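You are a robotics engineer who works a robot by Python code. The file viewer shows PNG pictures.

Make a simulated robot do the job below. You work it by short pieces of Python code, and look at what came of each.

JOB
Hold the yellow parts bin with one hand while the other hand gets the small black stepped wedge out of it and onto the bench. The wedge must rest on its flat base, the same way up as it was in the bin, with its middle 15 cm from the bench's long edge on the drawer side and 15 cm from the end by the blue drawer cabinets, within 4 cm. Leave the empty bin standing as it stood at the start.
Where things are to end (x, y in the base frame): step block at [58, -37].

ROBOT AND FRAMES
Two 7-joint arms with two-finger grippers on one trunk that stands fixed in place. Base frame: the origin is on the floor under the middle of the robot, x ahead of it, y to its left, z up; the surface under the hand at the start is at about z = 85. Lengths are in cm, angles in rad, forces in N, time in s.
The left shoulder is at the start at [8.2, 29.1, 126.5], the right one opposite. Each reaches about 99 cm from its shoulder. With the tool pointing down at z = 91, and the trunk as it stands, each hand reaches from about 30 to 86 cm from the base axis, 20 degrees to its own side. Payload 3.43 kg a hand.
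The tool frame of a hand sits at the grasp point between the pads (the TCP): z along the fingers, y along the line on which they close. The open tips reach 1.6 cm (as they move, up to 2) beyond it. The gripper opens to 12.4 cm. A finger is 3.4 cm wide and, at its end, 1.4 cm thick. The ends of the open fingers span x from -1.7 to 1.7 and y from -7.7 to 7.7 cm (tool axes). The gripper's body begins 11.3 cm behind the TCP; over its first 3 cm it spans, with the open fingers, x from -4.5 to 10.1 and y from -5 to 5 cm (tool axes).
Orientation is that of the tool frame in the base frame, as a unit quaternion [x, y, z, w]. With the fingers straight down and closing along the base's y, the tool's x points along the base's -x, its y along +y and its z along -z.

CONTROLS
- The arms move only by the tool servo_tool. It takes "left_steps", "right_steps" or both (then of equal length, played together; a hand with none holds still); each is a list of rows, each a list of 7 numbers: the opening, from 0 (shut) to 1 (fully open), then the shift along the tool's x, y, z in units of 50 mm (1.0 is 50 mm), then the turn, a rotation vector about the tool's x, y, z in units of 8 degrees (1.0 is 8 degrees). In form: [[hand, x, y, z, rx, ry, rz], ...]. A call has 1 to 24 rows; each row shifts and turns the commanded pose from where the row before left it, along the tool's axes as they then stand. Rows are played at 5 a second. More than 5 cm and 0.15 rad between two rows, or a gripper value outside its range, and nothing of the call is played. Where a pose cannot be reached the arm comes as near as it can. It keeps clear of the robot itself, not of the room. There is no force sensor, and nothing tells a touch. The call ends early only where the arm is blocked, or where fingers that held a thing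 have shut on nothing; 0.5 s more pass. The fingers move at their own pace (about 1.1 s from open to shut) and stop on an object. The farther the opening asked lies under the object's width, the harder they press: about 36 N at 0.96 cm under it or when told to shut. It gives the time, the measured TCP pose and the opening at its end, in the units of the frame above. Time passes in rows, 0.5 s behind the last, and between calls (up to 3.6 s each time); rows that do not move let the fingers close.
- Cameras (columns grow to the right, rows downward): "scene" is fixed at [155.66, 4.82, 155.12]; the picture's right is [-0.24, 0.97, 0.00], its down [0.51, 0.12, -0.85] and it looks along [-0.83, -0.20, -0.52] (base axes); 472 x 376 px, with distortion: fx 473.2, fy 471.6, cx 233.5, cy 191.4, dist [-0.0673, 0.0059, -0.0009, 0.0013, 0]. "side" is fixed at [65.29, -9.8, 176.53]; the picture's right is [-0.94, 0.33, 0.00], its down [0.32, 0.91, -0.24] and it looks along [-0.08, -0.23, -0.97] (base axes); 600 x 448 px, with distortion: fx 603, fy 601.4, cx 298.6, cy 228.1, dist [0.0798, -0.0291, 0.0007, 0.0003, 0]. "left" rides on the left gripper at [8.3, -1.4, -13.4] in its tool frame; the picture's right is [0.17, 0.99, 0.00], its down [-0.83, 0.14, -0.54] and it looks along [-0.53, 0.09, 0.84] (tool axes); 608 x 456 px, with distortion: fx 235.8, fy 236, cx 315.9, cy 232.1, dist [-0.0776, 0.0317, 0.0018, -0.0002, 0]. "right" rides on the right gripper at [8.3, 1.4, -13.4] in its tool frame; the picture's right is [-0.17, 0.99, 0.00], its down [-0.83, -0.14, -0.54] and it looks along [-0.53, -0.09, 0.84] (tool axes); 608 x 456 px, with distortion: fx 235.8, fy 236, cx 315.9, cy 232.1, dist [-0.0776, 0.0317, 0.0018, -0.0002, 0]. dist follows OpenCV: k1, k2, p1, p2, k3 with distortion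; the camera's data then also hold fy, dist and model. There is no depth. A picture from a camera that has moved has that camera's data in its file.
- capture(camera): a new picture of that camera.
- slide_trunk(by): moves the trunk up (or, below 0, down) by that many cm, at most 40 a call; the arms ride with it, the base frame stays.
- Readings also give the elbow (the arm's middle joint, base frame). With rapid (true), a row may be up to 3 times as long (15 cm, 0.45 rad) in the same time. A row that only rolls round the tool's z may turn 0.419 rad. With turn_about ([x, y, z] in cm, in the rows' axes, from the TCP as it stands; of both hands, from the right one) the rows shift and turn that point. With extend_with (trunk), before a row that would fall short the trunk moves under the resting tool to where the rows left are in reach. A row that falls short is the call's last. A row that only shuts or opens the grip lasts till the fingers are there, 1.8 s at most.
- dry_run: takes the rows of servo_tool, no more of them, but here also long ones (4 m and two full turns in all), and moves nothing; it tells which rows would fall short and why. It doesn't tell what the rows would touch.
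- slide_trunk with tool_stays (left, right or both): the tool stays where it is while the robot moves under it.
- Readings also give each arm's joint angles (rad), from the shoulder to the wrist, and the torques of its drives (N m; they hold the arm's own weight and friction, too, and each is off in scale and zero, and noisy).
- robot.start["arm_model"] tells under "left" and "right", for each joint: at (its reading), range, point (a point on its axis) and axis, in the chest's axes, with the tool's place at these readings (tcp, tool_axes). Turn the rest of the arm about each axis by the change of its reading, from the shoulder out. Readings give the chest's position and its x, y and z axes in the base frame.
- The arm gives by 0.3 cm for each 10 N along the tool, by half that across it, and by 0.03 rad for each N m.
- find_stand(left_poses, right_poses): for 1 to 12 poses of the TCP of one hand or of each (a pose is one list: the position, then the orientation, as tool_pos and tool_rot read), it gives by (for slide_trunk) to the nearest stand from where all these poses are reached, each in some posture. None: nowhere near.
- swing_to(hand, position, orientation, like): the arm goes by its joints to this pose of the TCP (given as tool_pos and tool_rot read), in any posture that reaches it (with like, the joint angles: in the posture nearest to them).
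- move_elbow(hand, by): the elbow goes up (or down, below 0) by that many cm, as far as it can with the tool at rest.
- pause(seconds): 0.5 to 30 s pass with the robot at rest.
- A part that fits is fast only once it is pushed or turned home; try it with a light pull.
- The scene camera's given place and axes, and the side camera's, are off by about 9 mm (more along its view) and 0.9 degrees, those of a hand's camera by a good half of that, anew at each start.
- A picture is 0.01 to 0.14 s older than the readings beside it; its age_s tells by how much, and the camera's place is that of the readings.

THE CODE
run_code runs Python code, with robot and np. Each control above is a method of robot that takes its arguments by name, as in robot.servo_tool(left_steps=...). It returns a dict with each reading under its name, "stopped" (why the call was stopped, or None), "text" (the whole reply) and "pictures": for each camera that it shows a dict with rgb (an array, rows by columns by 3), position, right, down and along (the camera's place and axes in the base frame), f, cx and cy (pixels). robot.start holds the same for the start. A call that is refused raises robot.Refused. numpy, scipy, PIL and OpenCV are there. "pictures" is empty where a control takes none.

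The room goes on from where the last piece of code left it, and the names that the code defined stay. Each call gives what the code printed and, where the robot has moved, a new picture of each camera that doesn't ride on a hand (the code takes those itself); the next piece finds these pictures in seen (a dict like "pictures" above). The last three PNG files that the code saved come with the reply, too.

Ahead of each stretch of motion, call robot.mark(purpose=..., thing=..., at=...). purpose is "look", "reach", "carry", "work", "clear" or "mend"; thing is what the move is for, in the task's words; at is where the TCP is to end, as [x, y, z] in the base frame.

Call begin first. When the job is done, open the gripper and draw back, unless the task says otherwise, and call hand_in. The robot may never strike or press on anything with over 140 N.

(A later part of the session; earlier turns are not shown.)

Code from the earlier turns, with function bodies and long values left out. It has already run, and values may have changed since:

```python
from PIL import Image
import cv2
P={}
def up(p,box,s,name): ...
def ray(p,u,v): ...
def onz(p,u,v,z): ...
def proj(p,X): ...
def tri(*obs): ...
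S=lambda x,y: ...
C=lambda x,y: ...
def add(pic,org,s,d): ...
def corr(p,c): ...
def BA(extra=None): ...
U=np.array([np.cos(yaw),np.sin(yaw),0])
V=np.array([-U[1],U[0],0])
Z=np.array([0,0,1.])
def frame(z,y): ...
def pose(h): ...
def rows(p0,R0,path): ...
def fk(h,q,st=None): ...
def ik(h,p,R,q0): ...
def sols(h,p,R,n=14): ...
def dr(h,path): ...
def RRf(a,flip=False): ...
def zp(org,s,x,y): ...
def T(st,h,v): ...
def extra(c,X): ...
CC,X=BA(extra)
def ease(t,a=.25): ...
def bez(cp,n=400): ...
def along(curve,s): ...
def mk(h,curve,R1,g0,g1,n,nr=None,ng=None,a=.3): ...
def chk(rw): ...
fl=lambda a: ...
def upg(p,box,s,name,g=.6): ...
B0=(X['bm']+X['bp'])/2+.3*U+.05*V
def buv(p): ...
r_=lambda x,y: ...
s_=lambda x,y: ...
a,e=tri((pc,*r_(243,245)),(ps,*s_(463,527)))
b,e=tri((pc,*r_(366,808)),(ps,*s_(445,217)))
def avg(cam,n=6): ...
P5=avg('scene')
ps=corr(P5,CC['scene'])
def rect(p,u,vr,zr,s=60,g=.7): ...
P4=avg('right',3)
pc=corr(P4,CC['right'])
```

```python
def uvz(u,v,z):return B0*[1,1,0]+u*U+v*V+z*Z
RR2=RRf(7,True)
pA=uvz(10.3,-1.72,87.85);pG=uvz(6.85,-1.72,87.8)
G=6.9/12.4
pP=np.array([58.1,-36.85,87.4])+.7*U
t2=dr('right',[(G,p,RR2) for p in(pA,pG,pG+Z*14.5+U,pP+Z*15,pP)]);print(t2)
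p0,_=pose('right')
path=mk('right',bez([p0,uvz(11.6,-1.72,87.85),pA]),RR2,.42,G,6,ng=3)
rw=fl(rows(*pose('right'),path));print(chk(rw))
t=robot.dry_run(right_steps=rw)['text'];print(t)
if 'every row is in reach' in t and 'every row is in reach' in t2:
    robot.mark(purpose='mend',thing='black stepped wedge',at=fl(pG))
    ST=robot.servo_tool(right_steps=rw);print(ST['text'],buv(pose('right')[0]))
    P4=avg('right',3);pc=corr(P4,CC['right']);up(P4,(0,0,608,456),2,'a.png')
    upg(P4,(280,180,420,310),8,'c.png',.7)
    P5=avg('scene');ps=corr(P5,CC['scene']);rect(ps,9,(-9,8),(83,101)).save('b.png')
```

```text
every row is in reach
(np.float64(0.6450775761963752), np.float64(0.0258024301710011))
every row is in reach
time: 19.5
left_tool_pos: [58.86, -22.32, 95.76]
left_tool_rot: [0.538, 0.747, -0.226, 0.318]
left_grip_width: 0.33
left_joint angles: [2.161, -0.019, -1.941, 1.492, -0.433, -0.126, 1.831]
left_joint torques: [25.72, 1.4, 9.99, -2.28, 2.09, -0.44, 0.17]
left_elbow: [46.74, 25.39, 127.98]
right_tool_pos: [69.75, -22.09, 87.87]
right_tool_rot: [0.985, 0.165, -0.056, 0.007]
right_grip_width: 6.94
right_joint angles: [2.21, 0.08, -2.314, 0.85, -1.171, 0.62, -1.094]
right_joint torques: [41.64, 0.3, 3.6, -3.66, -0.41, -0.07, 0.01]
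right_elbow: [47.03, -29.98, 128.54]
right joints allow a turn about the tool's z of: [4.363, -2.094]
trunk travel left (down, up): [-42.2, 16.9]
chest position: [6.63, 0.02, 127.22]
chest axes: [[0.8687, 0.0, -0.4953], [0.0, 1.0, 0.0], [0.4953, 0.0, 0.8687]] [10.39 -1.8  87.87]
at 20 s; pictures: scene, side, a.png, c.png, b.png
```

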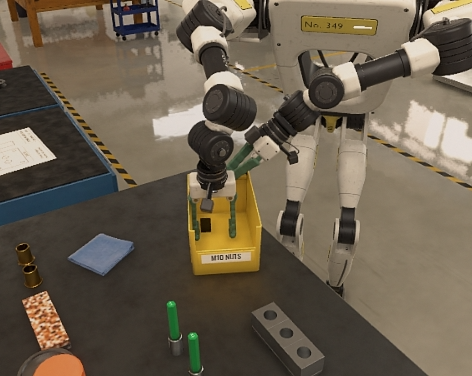

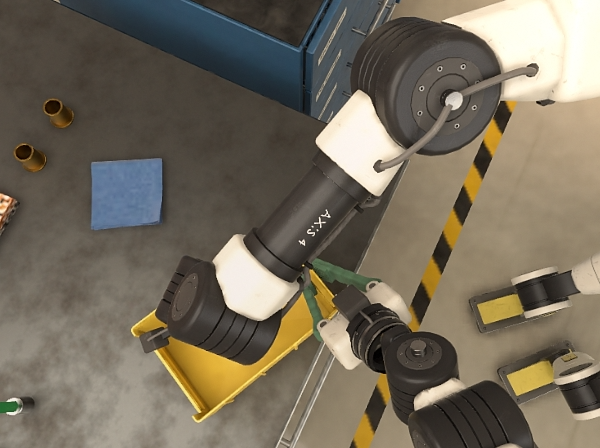

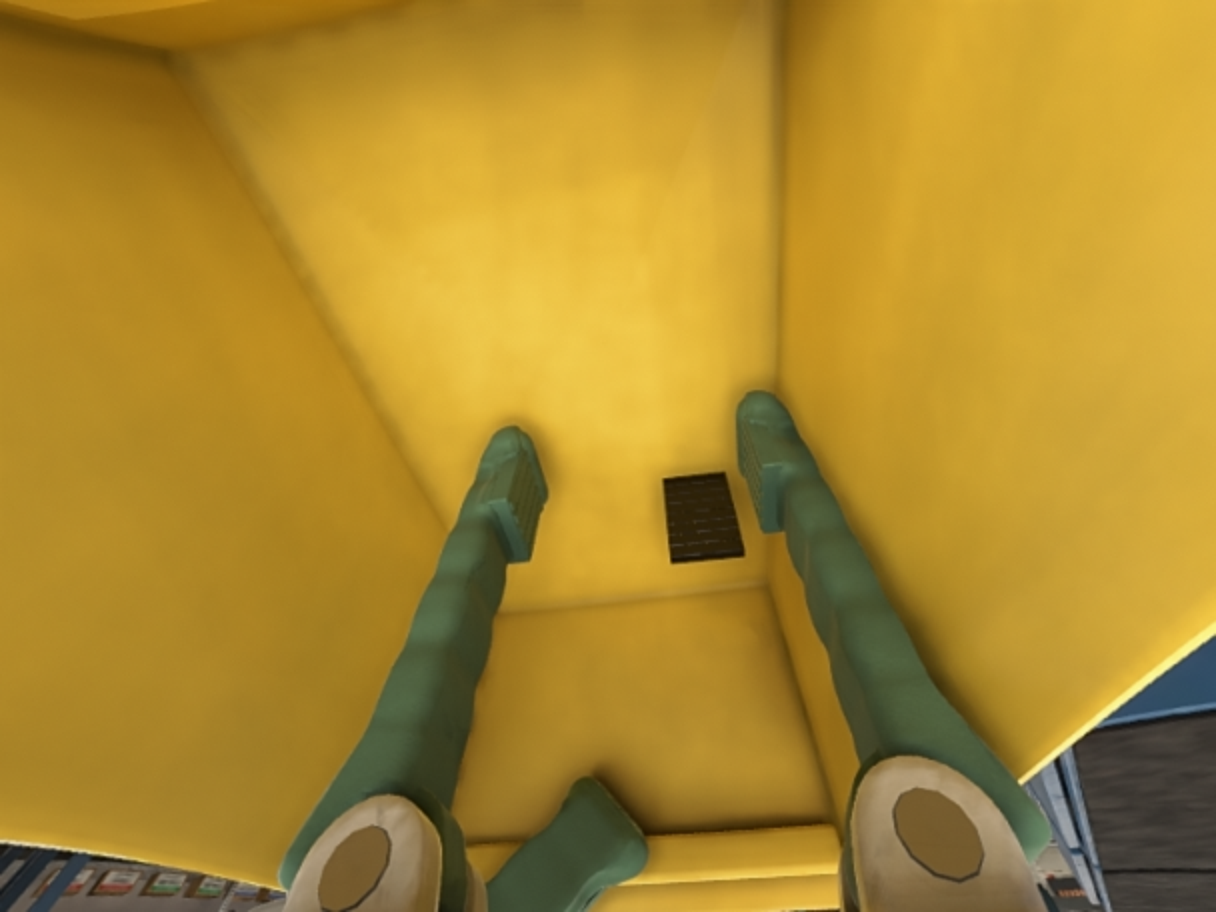

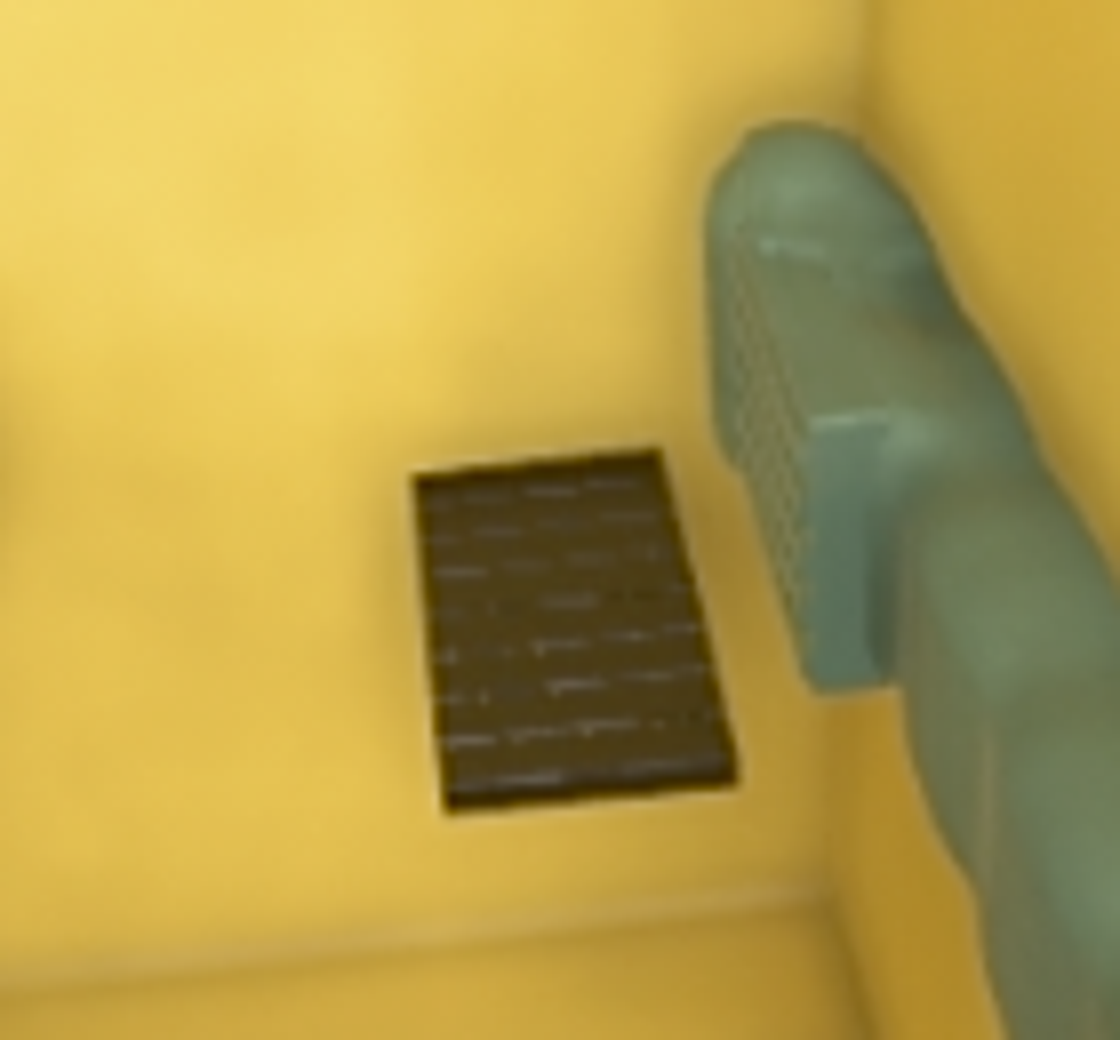

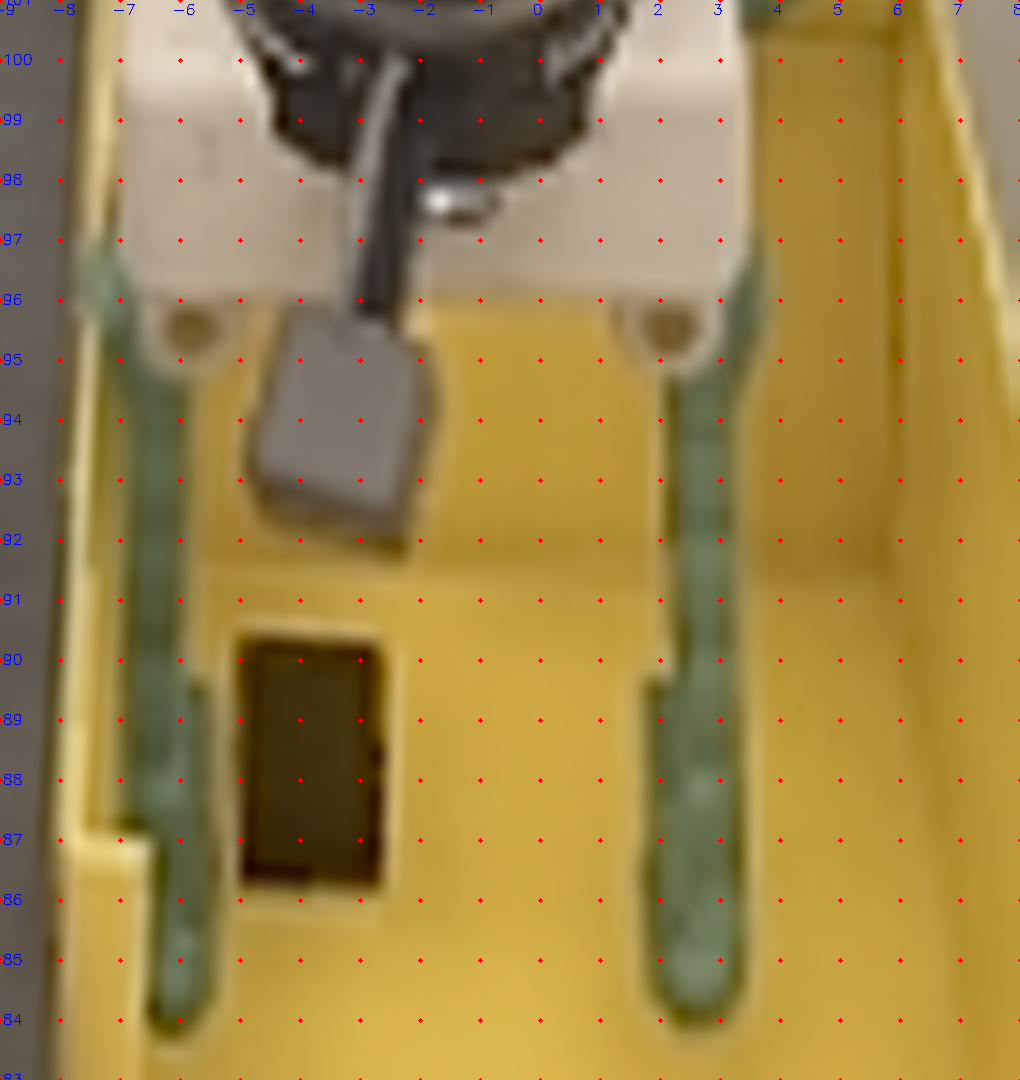

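```python
p0,R0=pose('right');pG=p0-3.55*U+.04*V-.08*Z
path=mk('right',bez([p0,pG]),R0,G,G,6)
rw=fl(rows(p0,R0,path))
robot.mark(purpose='mend',thing='black stepped wedge',at=fl(pG))
ST=robot.servo_tool(right_steps=rw);print(ST['text'],buv(pose('right')[0]))
P4=avg('right',2);pc=corr(P4,CC['right']);up(P4,(0,0,608,456),2,'a.png')
P5=avg('scene',3);ps=corr(P5,CC['scene']);rect(ps,7.7,(-9,8),(83,101),45).save('b.png')
```

```text
time: 21.0
left_tool_pos: [58.87, -22.33, 95.76]
left_tool_rot: [0.538, 0.747, -0.226, 0.319]
left_grip_width: 0.33
left_joint angles: [2.161, -0.019, -1.941, 1.492, -0.433, -0.127, 1.831]
left_joint torques: [25.33, 1.21, 9.91, -2.29, 2.3, -0.38, 0.11]
left_elbow: [46.74, 25.39, 127.98]
right_tool_pos: [66.29, -23.32, 87.88]
right_tool_rot: [0.984, 0.164, -0.061, 0.008]
right_grip_width: 6.94
right_joint angles: [2.248, 0.206, -2.225, 1.098, -1.176, 0.485, -1.004]
right_joint torques: [40.16, -0.34, 4.73, -3.07, -0.44, 0.24, -0.08]
right_elbow: [46.41, -34.14, 130.32]
right joints allow a turn about the tool's z of: [4.189, -2.269]
trunk travel left (down, up): [-42.2, 16.9]
chest position: [6.63, 0.0, 127.22]
chest axes: [[0.8687, 0.0001, -0.4953], [0.0, 1.0, 0.0001], [0.4953, -0.0001, 0.8687]] [ 6.72 -1.84 87.88]
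at 21 s; pictures: scene, side, a.png, b.png
```

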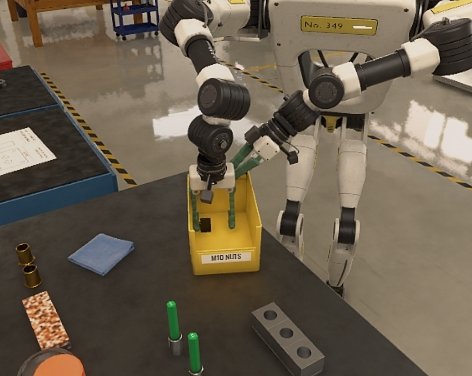

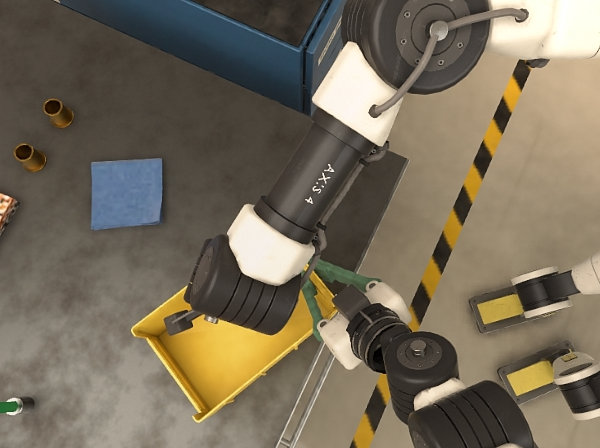

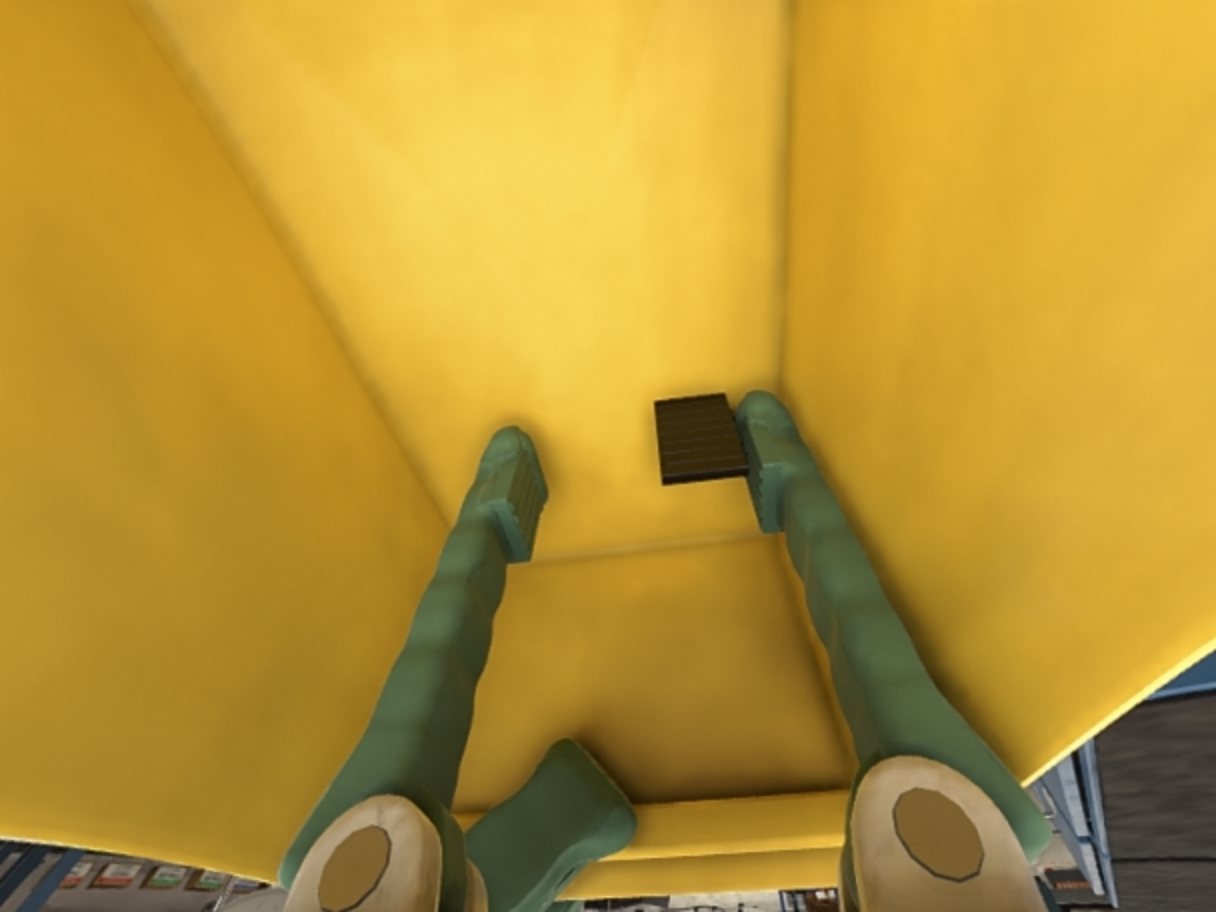

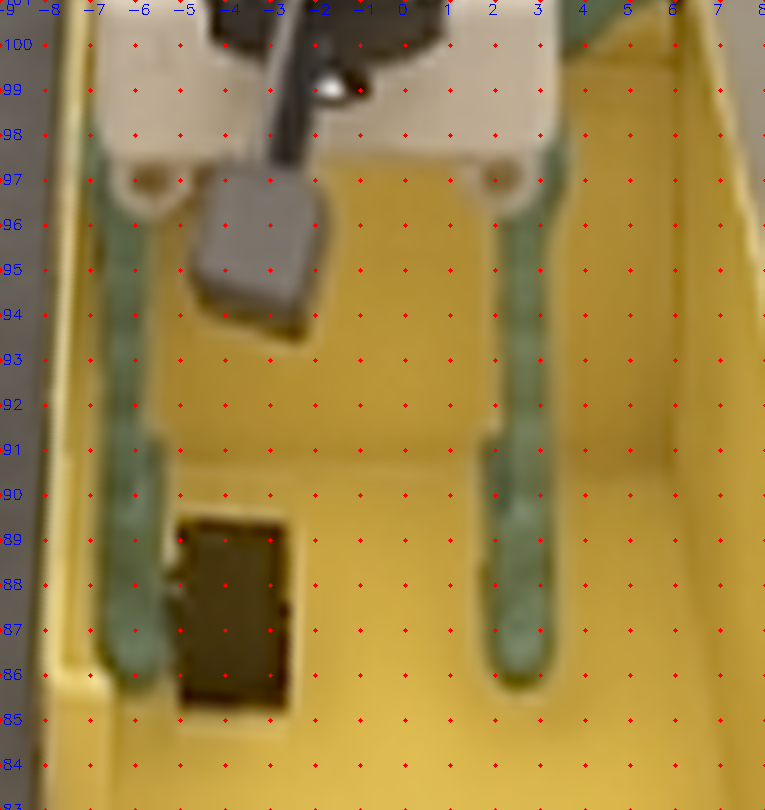

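```python
p0,R0=pose('right');pG=p0-.22*Z
path=[(w/12.4,p0+(pG-p0)*s,R0) for w,s in((6.2,.7),(5.3,1),(4.4,1),(3.5,1),(2.6,1),(1.3,1),(1.3,1))]
robot.mark(purpose='reach',thing='black stepped wedge',at=fl(pG))
ST=robot.servo_tool(right_steps=fl(rows(p0,R0,path)));print(ST['text'],buv(pose('right')[0]))
P6=avg('right',2);pc=corr(P6,CC['right']);upg(P6,(250,170,410,300),7,'a.png',.7)
P5=avg('scene',3);ps=corr(P5,CC['scene']);rect(ps,7.7,(-9,8),(83,101),45).save('b.png')
```

```text
time: 23.5
left_tool_pos: [58.87, -22.33, 95.76]
left_tool_rot: [0.538, 0.747, -0.227, 0.318]
left_grip_width: 0.33
left_joint angles: [2.161, -0.019, -1.941, 1.492, -0.433, -0.126, 1.831]
left_joint torques: [25.69, 0.34, 9.7, -2.56, 1.61, -0.05, 0.3]
left_elbow: [46.74, 25.39, 127.98]
right_tool_pos: [66.38, -23.06, 87.58]
right_tool_rot: [0.984, 0.165, -0.062, 0.007]
right_grip_width: 2.45
right_joint angles: [2.243, 0.204, -2.227, 1.091, -1.175, 0.487, -1.007]
right_joint torques: [40.11, 0.31, 4.89, -2.84, -0.3, 0.05, 0.01]
right_elbow: [46.27, -34.29, 130.17]
right joints allow a turn about the tool's z of: [4.189, -2.269]
trunk travel left (down, up): [-42.2, 16.9]
chest position: [6.63, 0.01, 127.22]
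chest axes: [[0.8687, 0.0, -0.4953], [0.0, 1.0, 0.0001], [0.4953, -0.0001, 0.8687]] [ 6.89 -1.62 87.58]
at 24 s; pictures: scene, side, a.png, b.png
```

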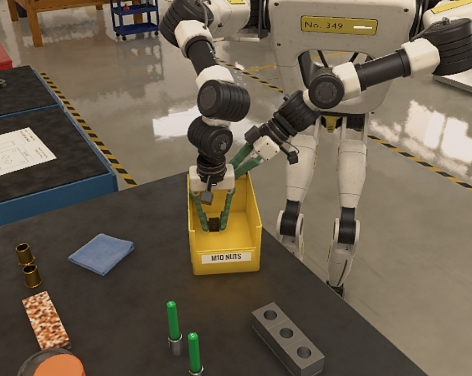

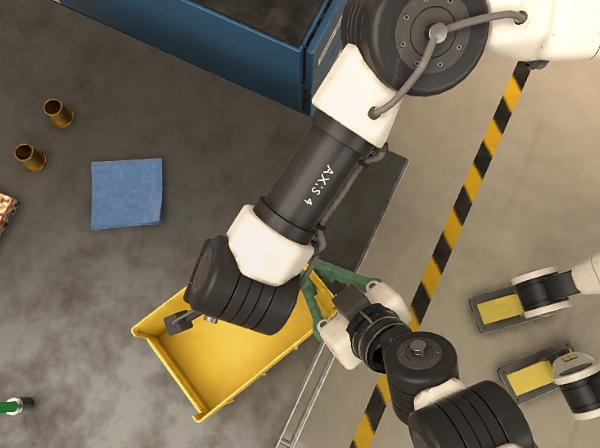

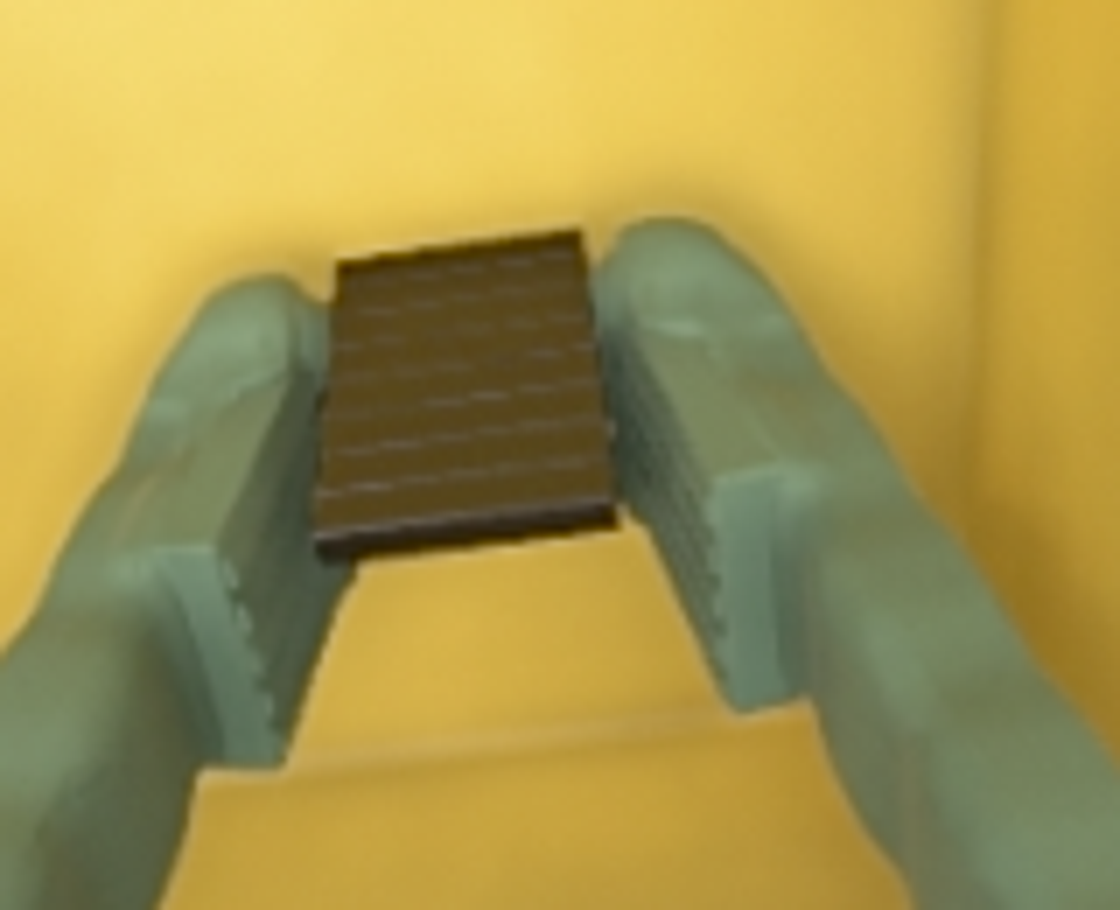

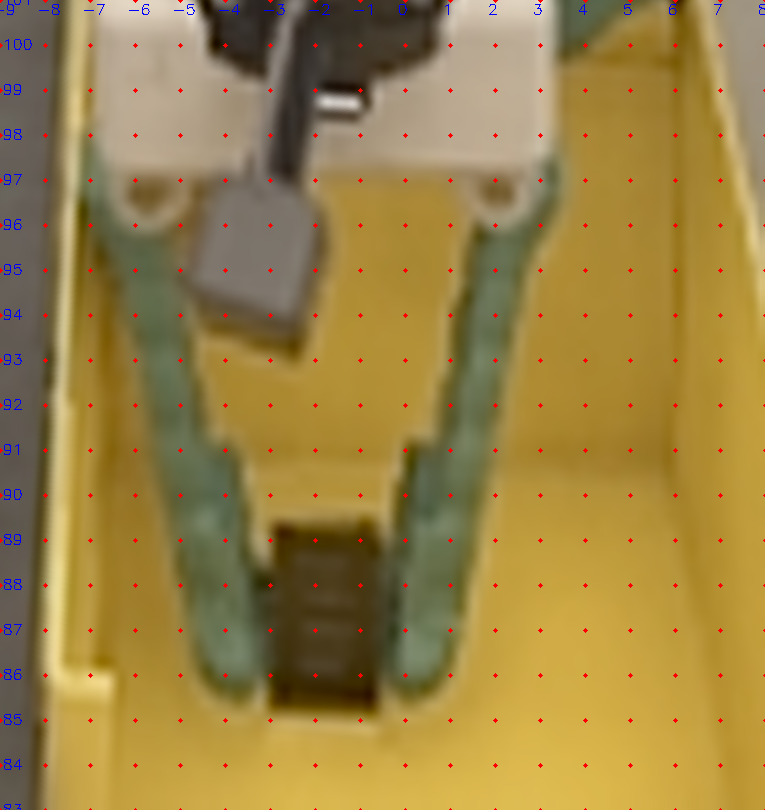

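```python
p0,R0=pose('right')
pP=np.array([58.1,-36.85,87.28])+.7*U
at=lambda p,z:np.array([p[0],p[1],z])
curve=np.vstack([bez([p0,at(p0,97)]),bez([at(p0,97),at(p0,107),at(pP,107),at(pP,97)]),bez([at(pP,97),pP+.3*Z])])
g=1.3/12.4
path=mk('right',curve,R0,g,g,22)+[(g,pP+.13*Z,R0),(g,pP,R0)]
rw=fl(rows(p0,R0,path));print(chk(rw))
t=robot.dry_run(right_steps=rw)['text'];print(t)
if 'every row is in reach' in t:
    robot.mark(purpose='carry',thing='black stepped wedge',at=fl(pP))
    ST=robot.servo_tool(right_steps=rw);print(ST['text'],pP)
    P7=avg('right',2);pc=corr(P7,CC['right']);upg(P7,(250,170,410,300),7,'a.png',.7)
    P5=avg('scene',3);upg(P5,(120,120,290,285),6,'b.png',.7)
    P8=avg('left',3);upg(P8,(200,110,360,250),7,'c.png',.7)
```

```text
(np.float64(2.7851778861180376), np.float64(0.0))
every row is in reach
time: 28.6
left_tool_pos: [58.89, -22.35, 95.76]
left_tool_rot: [0.537, 0.748, -0.226, 0.319]
left_grip_width: 0.33
left_joint angles: [2.154, -0.023, -1.944, 1.487, -0.429, -0.126, 1.827]
left_joint torques: [25.93, 0.47, 9.65, -2.62, 1.59, -0.15, 0.24]
left_elbow: [46.72, 25.19, 128.03]
right_tool_pos: [58.58, -36.69, 87.4]
right_tool_rot: [0.984, 0.165, -0.062, 0.007]
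right_grip_width: 2.45
right_joint angles: [2.293, 0.613, -2.199, 1.494, -1.182, 0.276, -1.051]
right_joint torques: [35.66, -2.04, 5.92, -1.66, -0.19, 0.0, -0.02]
right_elbow: [41.07, -49.18, 131.82]
right joints allow a turn about the tool's z of: [4.014, -2.094]
trunk travel left (down, up): [-42.2, 16.9]
chest position: [6.45, -0.06, 127.63]
chest axes: [[0.8704, 0.0001, -0.4924], [0.0, 1.0, 0.0001], [0.4924, -0.0001, 0.8704]] [ 58.762 -36.623  87.28 ]
at 29 s; pictures: scene, side, a.png, b.png, c.png
```

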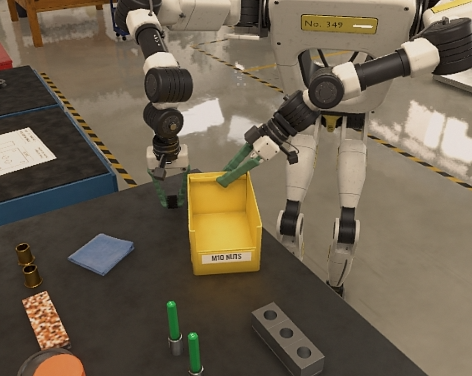

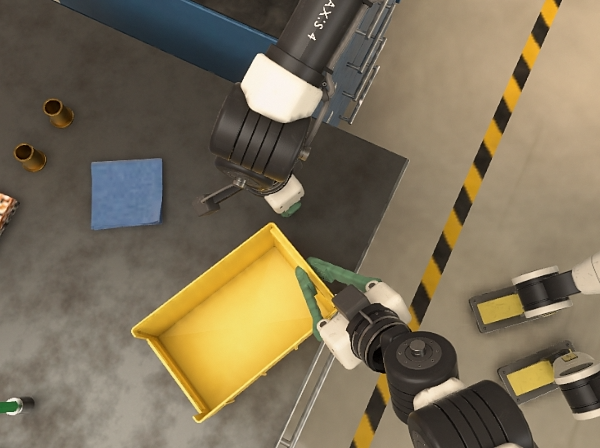

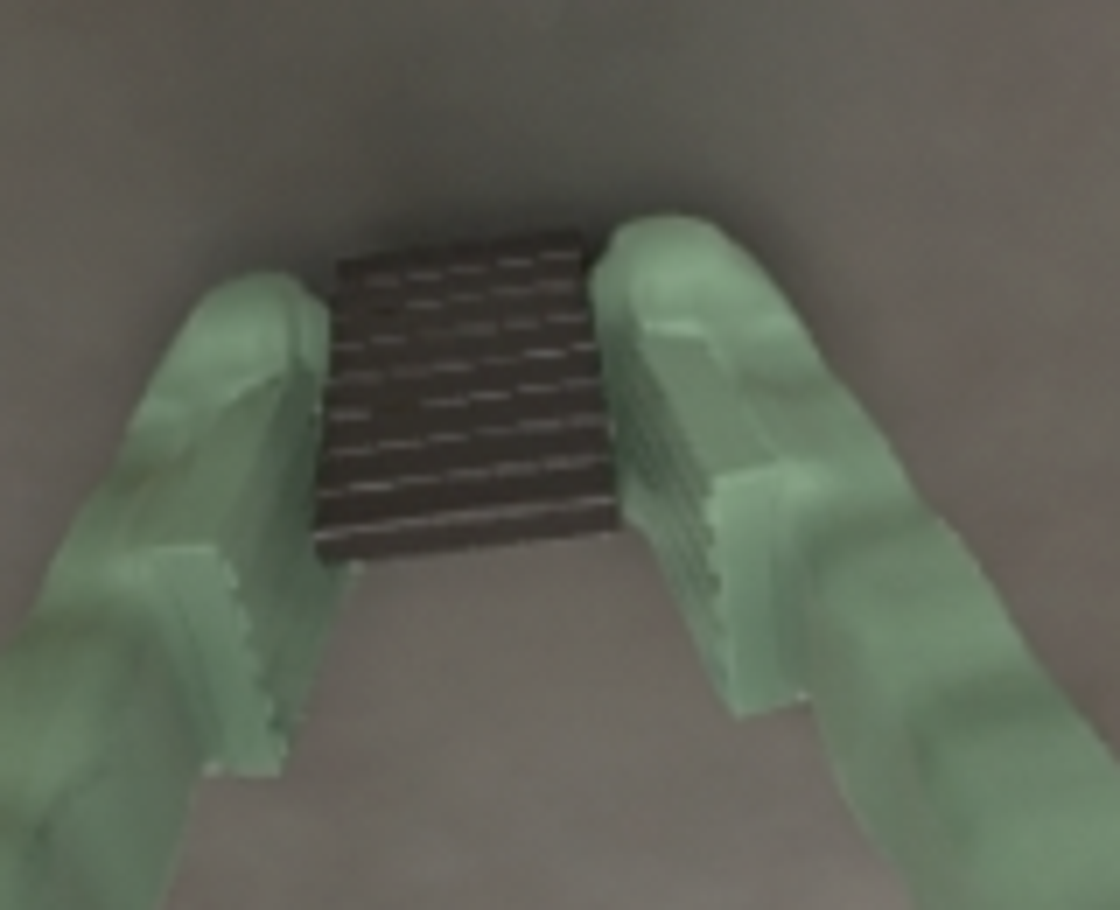

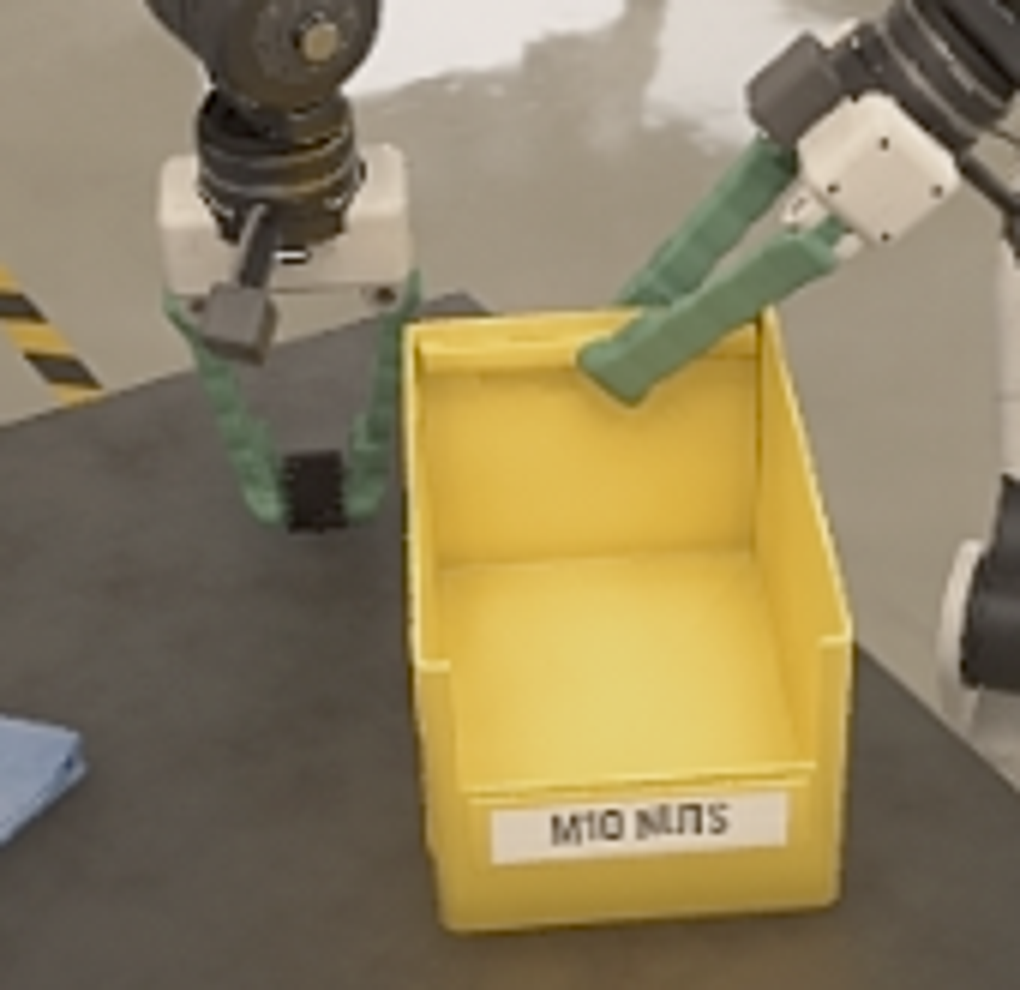

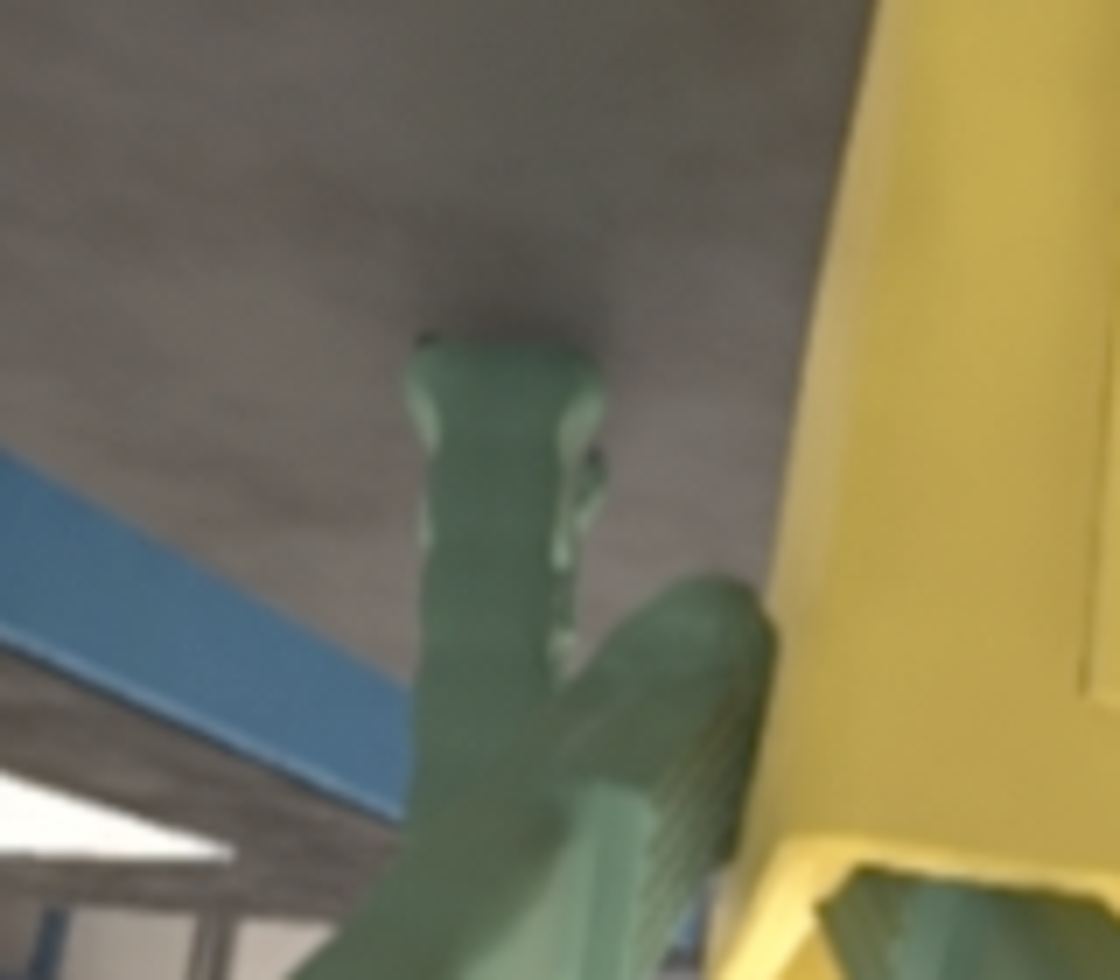

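```python
p0,R0=pose('right');p1=p0-.1*Z;pE=p0+np.array([-.5,-3,18])
g2=5.6/12.4
path=[(g,p1,R0),(3.2/12.4,p1,R0),(g2,p1,R0)]+mk('right',bez([p1,p1+7*Z,p1+12*Z,pE]),R0,g2,g2,10)
rw=fl(rows(p0,R0,path));print(chk(rw))
t=robot.dry_run(right_steps=rw)['text'];print(t)
if 'every row is in reach' in t:
    robot.mark(purpose='clear',thing='black stepped wedge',at=fl(pE))
    ST=robot.servo_tool(right_steps=rw);print(ST['text'])
    P7=avg('right',2);upg(P7,(0,0,608,456),2,'a.png',.8)
    P8=avg('left',3);upg(P8,(200,110,360,250),6,'c.png',.7)
```

```text
(np.float64(2.6507230578466707), np.float64(0.0))
every row is in reach
time: 32.5
left_tool_pos: [58.88, -22.34, 95.76]
left_tool_rot: [0.537, 0.748, -0.226, 0.319]
left_grip_width: 0.33
left_joint angles: [2.155, -0.021, -1.943, 1.489, -0.431, -0.126, 1.829]
left_joint torques: [25.7, 0.63, 9.46, -2.09, 1.86, -0.25, 0.04]
left_elbow: [46.72, 25.19, 128.03]
right_tool_pos: [58.03, -39.56, 105.33]
right_tool_rot: [0.984, 0.165, -0.061, 0.007]
right_grip_width: 5.54
right_joint angles: [2.66, 0.653, -2.238, 1.545, -1.41, 0.515, -1.154]
right_joint torques: [32.28, -5.32, 5.64, -2.84, -0.5, 0.1, -0.04]
right_elbow: [36.14, -50.55, 142.51]
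right joints allow a turn about the tool's z of: [4.014, -1.92]
trunk travel left (down, up): [-42.2, 16.9]
chest position: [6.63, -0.03, 127.45]
chest axes: [[0.8699, -0.0001, -0.4932], [0.0, 1.0, 0.0], [0.4932, 0.0, 0.8699]]
at 32 s; pictures: scene, side, a.png, c.png
```

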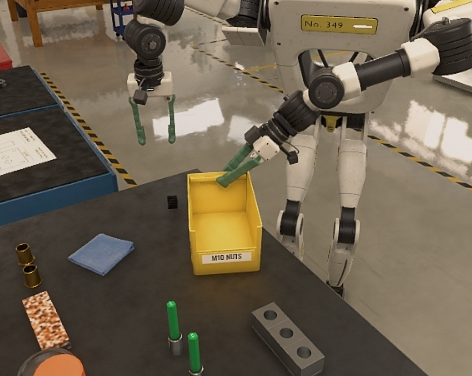

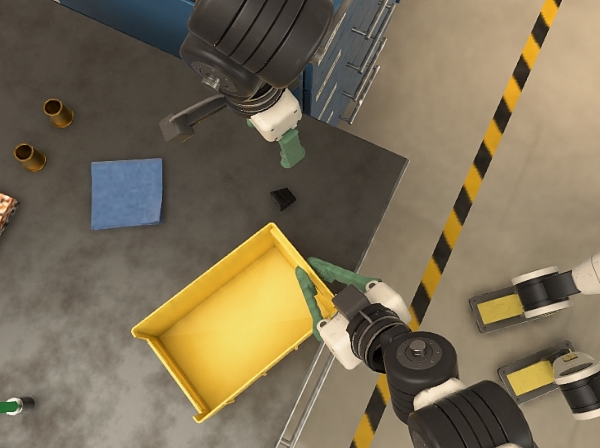

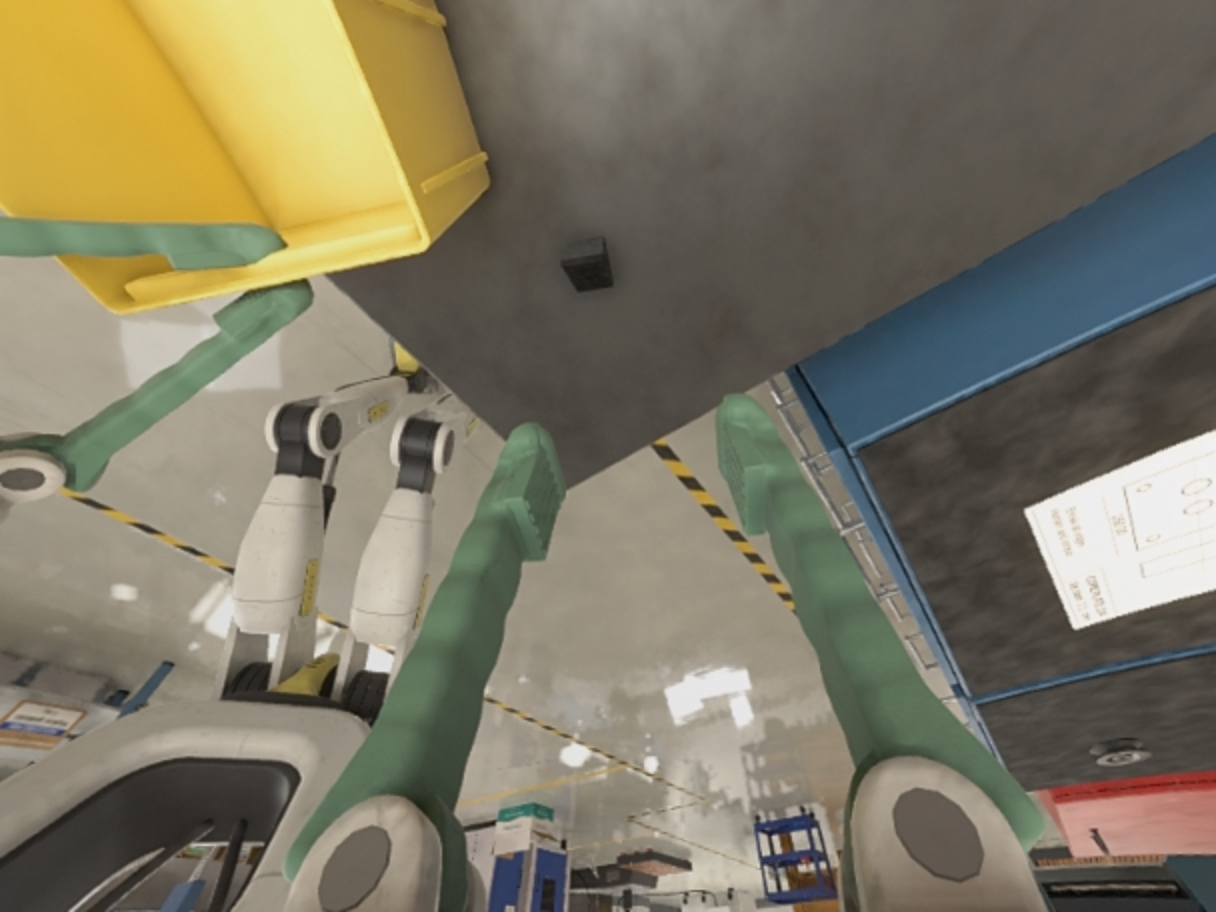

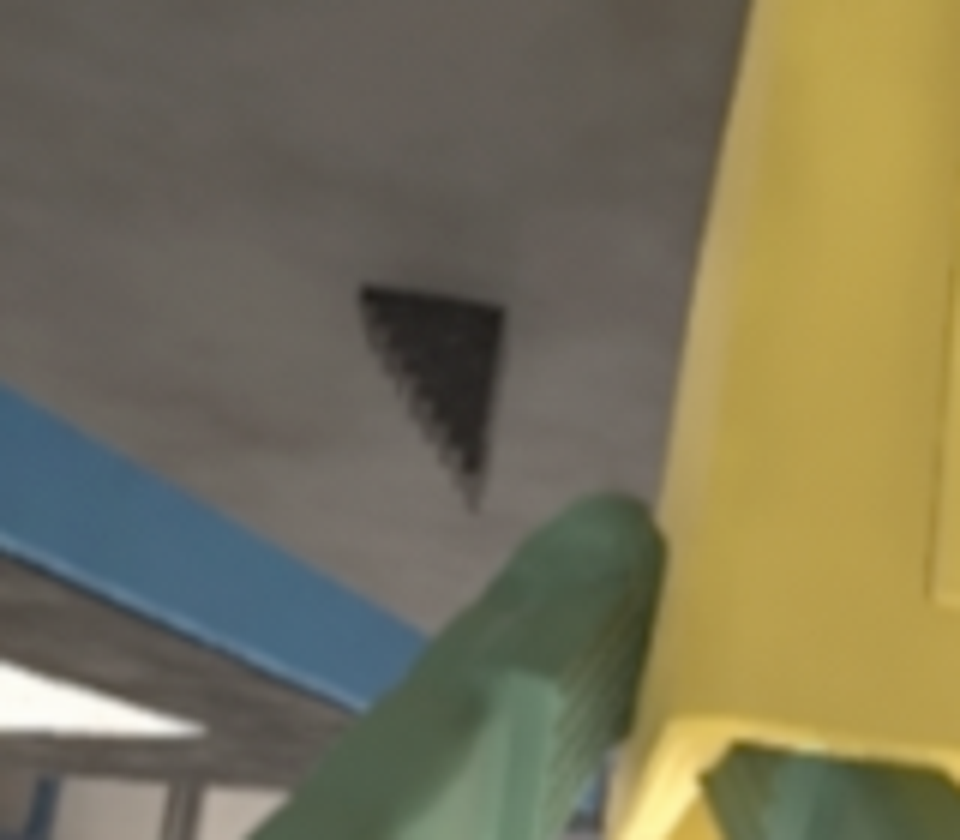

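```python
p0,R0=pose('left');pE=p0+9*V+13*Z
path=[(.4,p0,R0)]+mk('left',bez([p0,p0+4*V+7*Z,pE]),R0,.4,.4,10)
rw=fl(rows(p0,R0,path));rw[0]=[.4,0,0,0,0,0,0]
t=robot.dry_run(left_steps=rw)['text'];print(t)
if 'every row is in reach' in t:
    robot.mark(purpose='clear',thing='yellow parts bin',at=fl(pE))
    ST=robot.servo_tool(left_steps=rw);print(ST['text'])
P9=avg('side',3);upg(P9,(120,110,420,440),3,'a.png',.8)
pd=corr(P9,CC['side'])
gr=P9['rgb'][180:220,262:305].mean(2);m=gr<(np.median(gr)+gr.min())/2
yy,xx=np.nonzero(m);w=onz(pd,xx.mean()+262,yy.mean()+180,86.3);print('wedge',w)
c=X['corner']
for n,a in(('long edge',(327,338)),('end',(183.5,60))):
    d=onz(pd,*a,84.9)-c;d=d[:2]/np.linalg.norm(d[:2]);print(n,abs(d[0]*(w-c)[1]-d[1]*(w-c)[0]))
Image.fromarray(((P9['rgb'].astype(int)+P['side']['rgb'])//2).astype(np.uint8)).resize((1200,896)).save('b.png')
```

```text
every row is in reach
time: 35.7
left_tool_pos: [55.93, -13.93, 108.87]
left_tool_rot: [0.537, 0.748, -0.227, 0.317]
left_grip_width: 4.98
left_joint angles: [2.384, 0.237, -1.81, 1.834, -0.586, -0.073, 1.981]
left_joint torques: [24.31, 1.0, 9.7, -3.52, 1.61, -0.23, 0.01]
left_elbow: [44.86, 35.33, 136.99]
right_tool_pos: [58.03, -39.58, 105.33]
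right_tool_rot: [0.984, 0.165, -0.062, 0.007]
right_grip_width: 5.54
right_joint angles: [2.658, 0.653, -2.238, 1.545, -1.412, 0.513, -1.154]
right_joint torques: [32.46, -5.24, 5.95, -2.94, -0.31, 0.03, -0.02]
right_elbow: [36.14, -50.55, 142.51]
left joints allow a turn about the tool's z of: [3.84, -1.222]
trunk travel left (down, up): [-42.2, 16.9]
chest position: [6.54, -0.03, 127.6]
chest axes: [[0.8703, 0.0, -0.4925], [0.0, 1.0, 0.0], [0.4925, 0.0, 0.8703]]
wedge [ 58.148 -36.767  86.3  ]
long edge 15.173082889655829
end 14.892803209472667
at 36 s; pictures: scene, side, a.png, b.png
```

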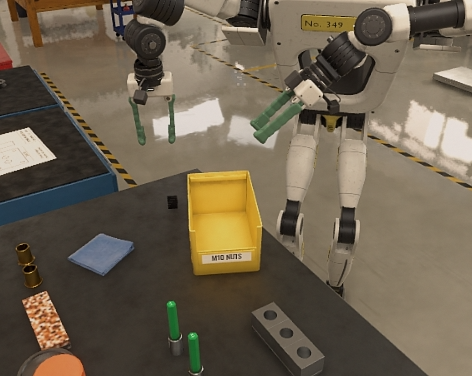

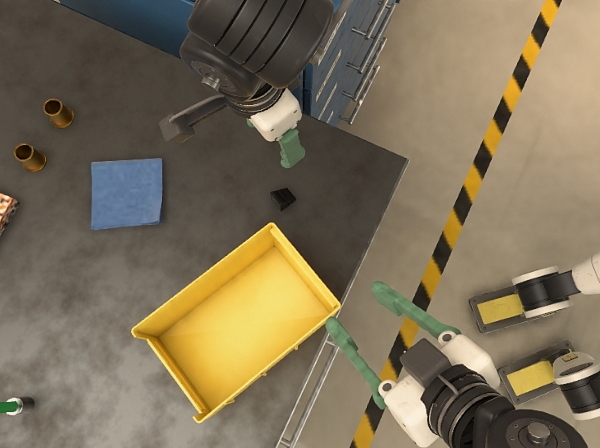

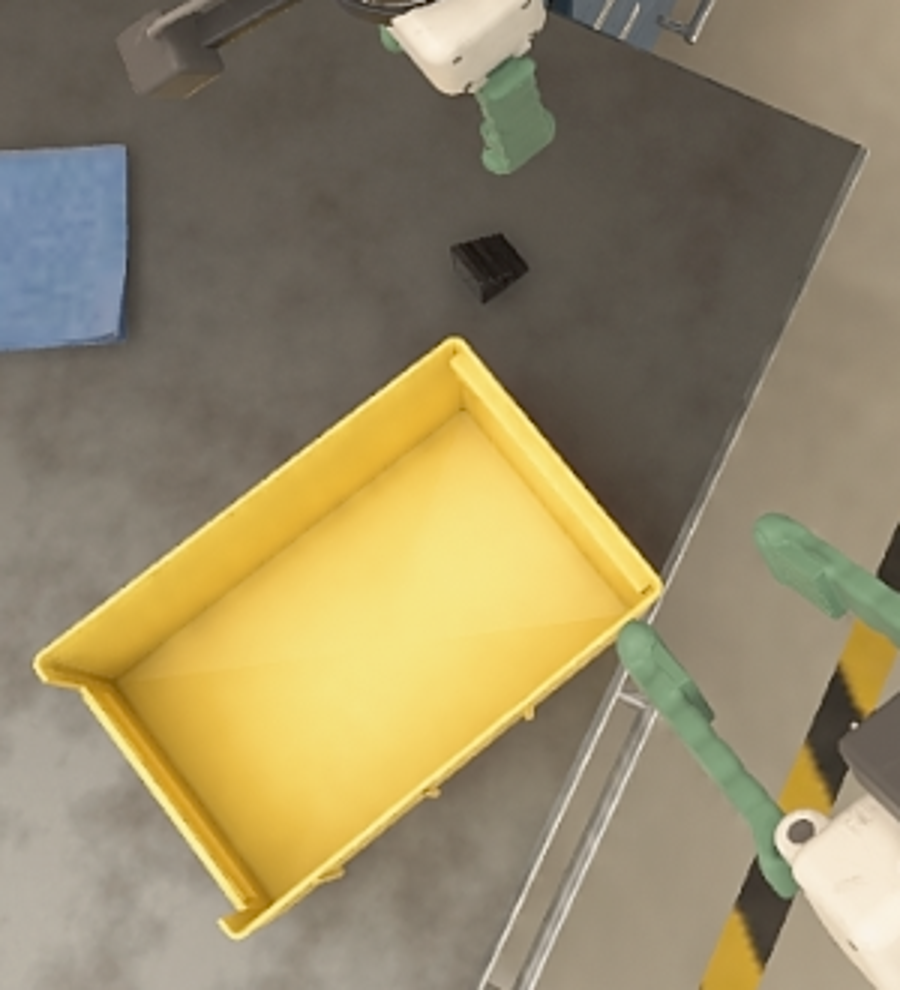

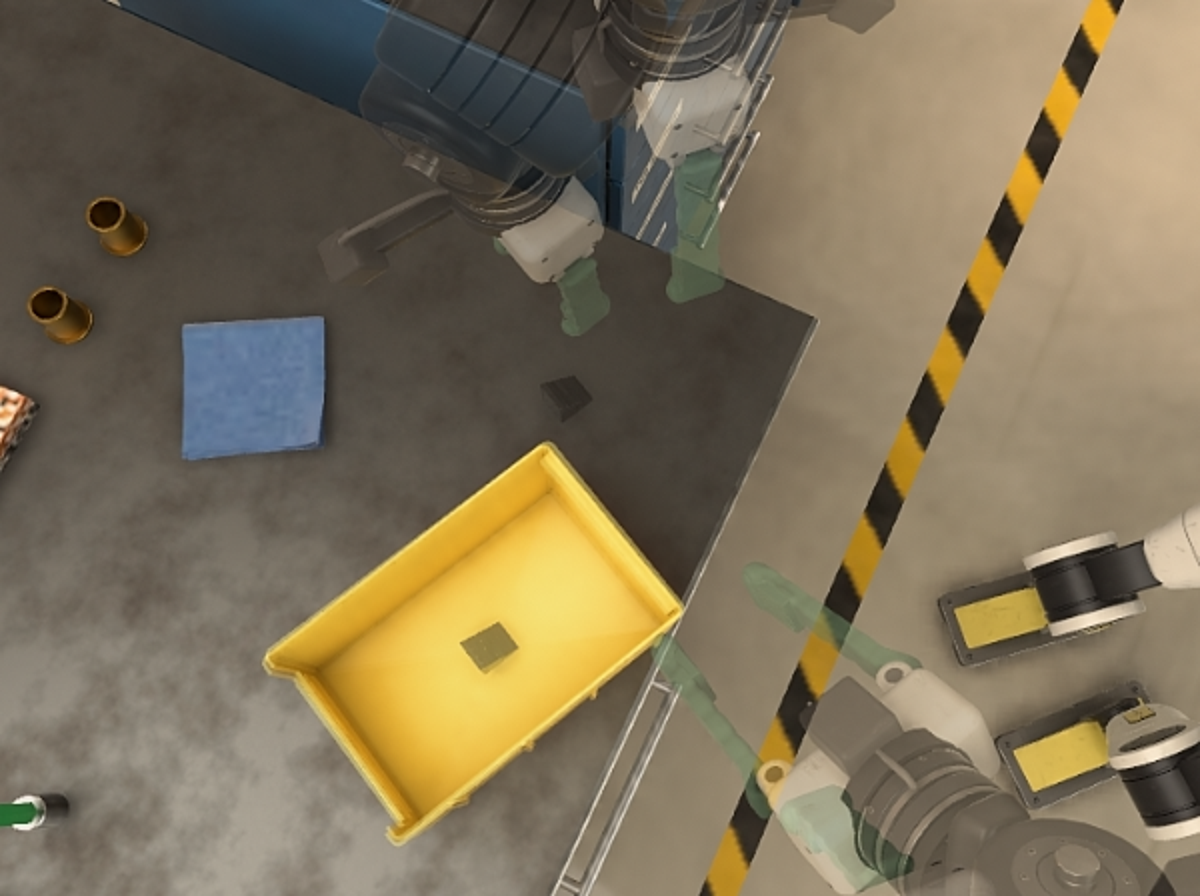

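Request:
hand_in()

```text
Handed in.
```

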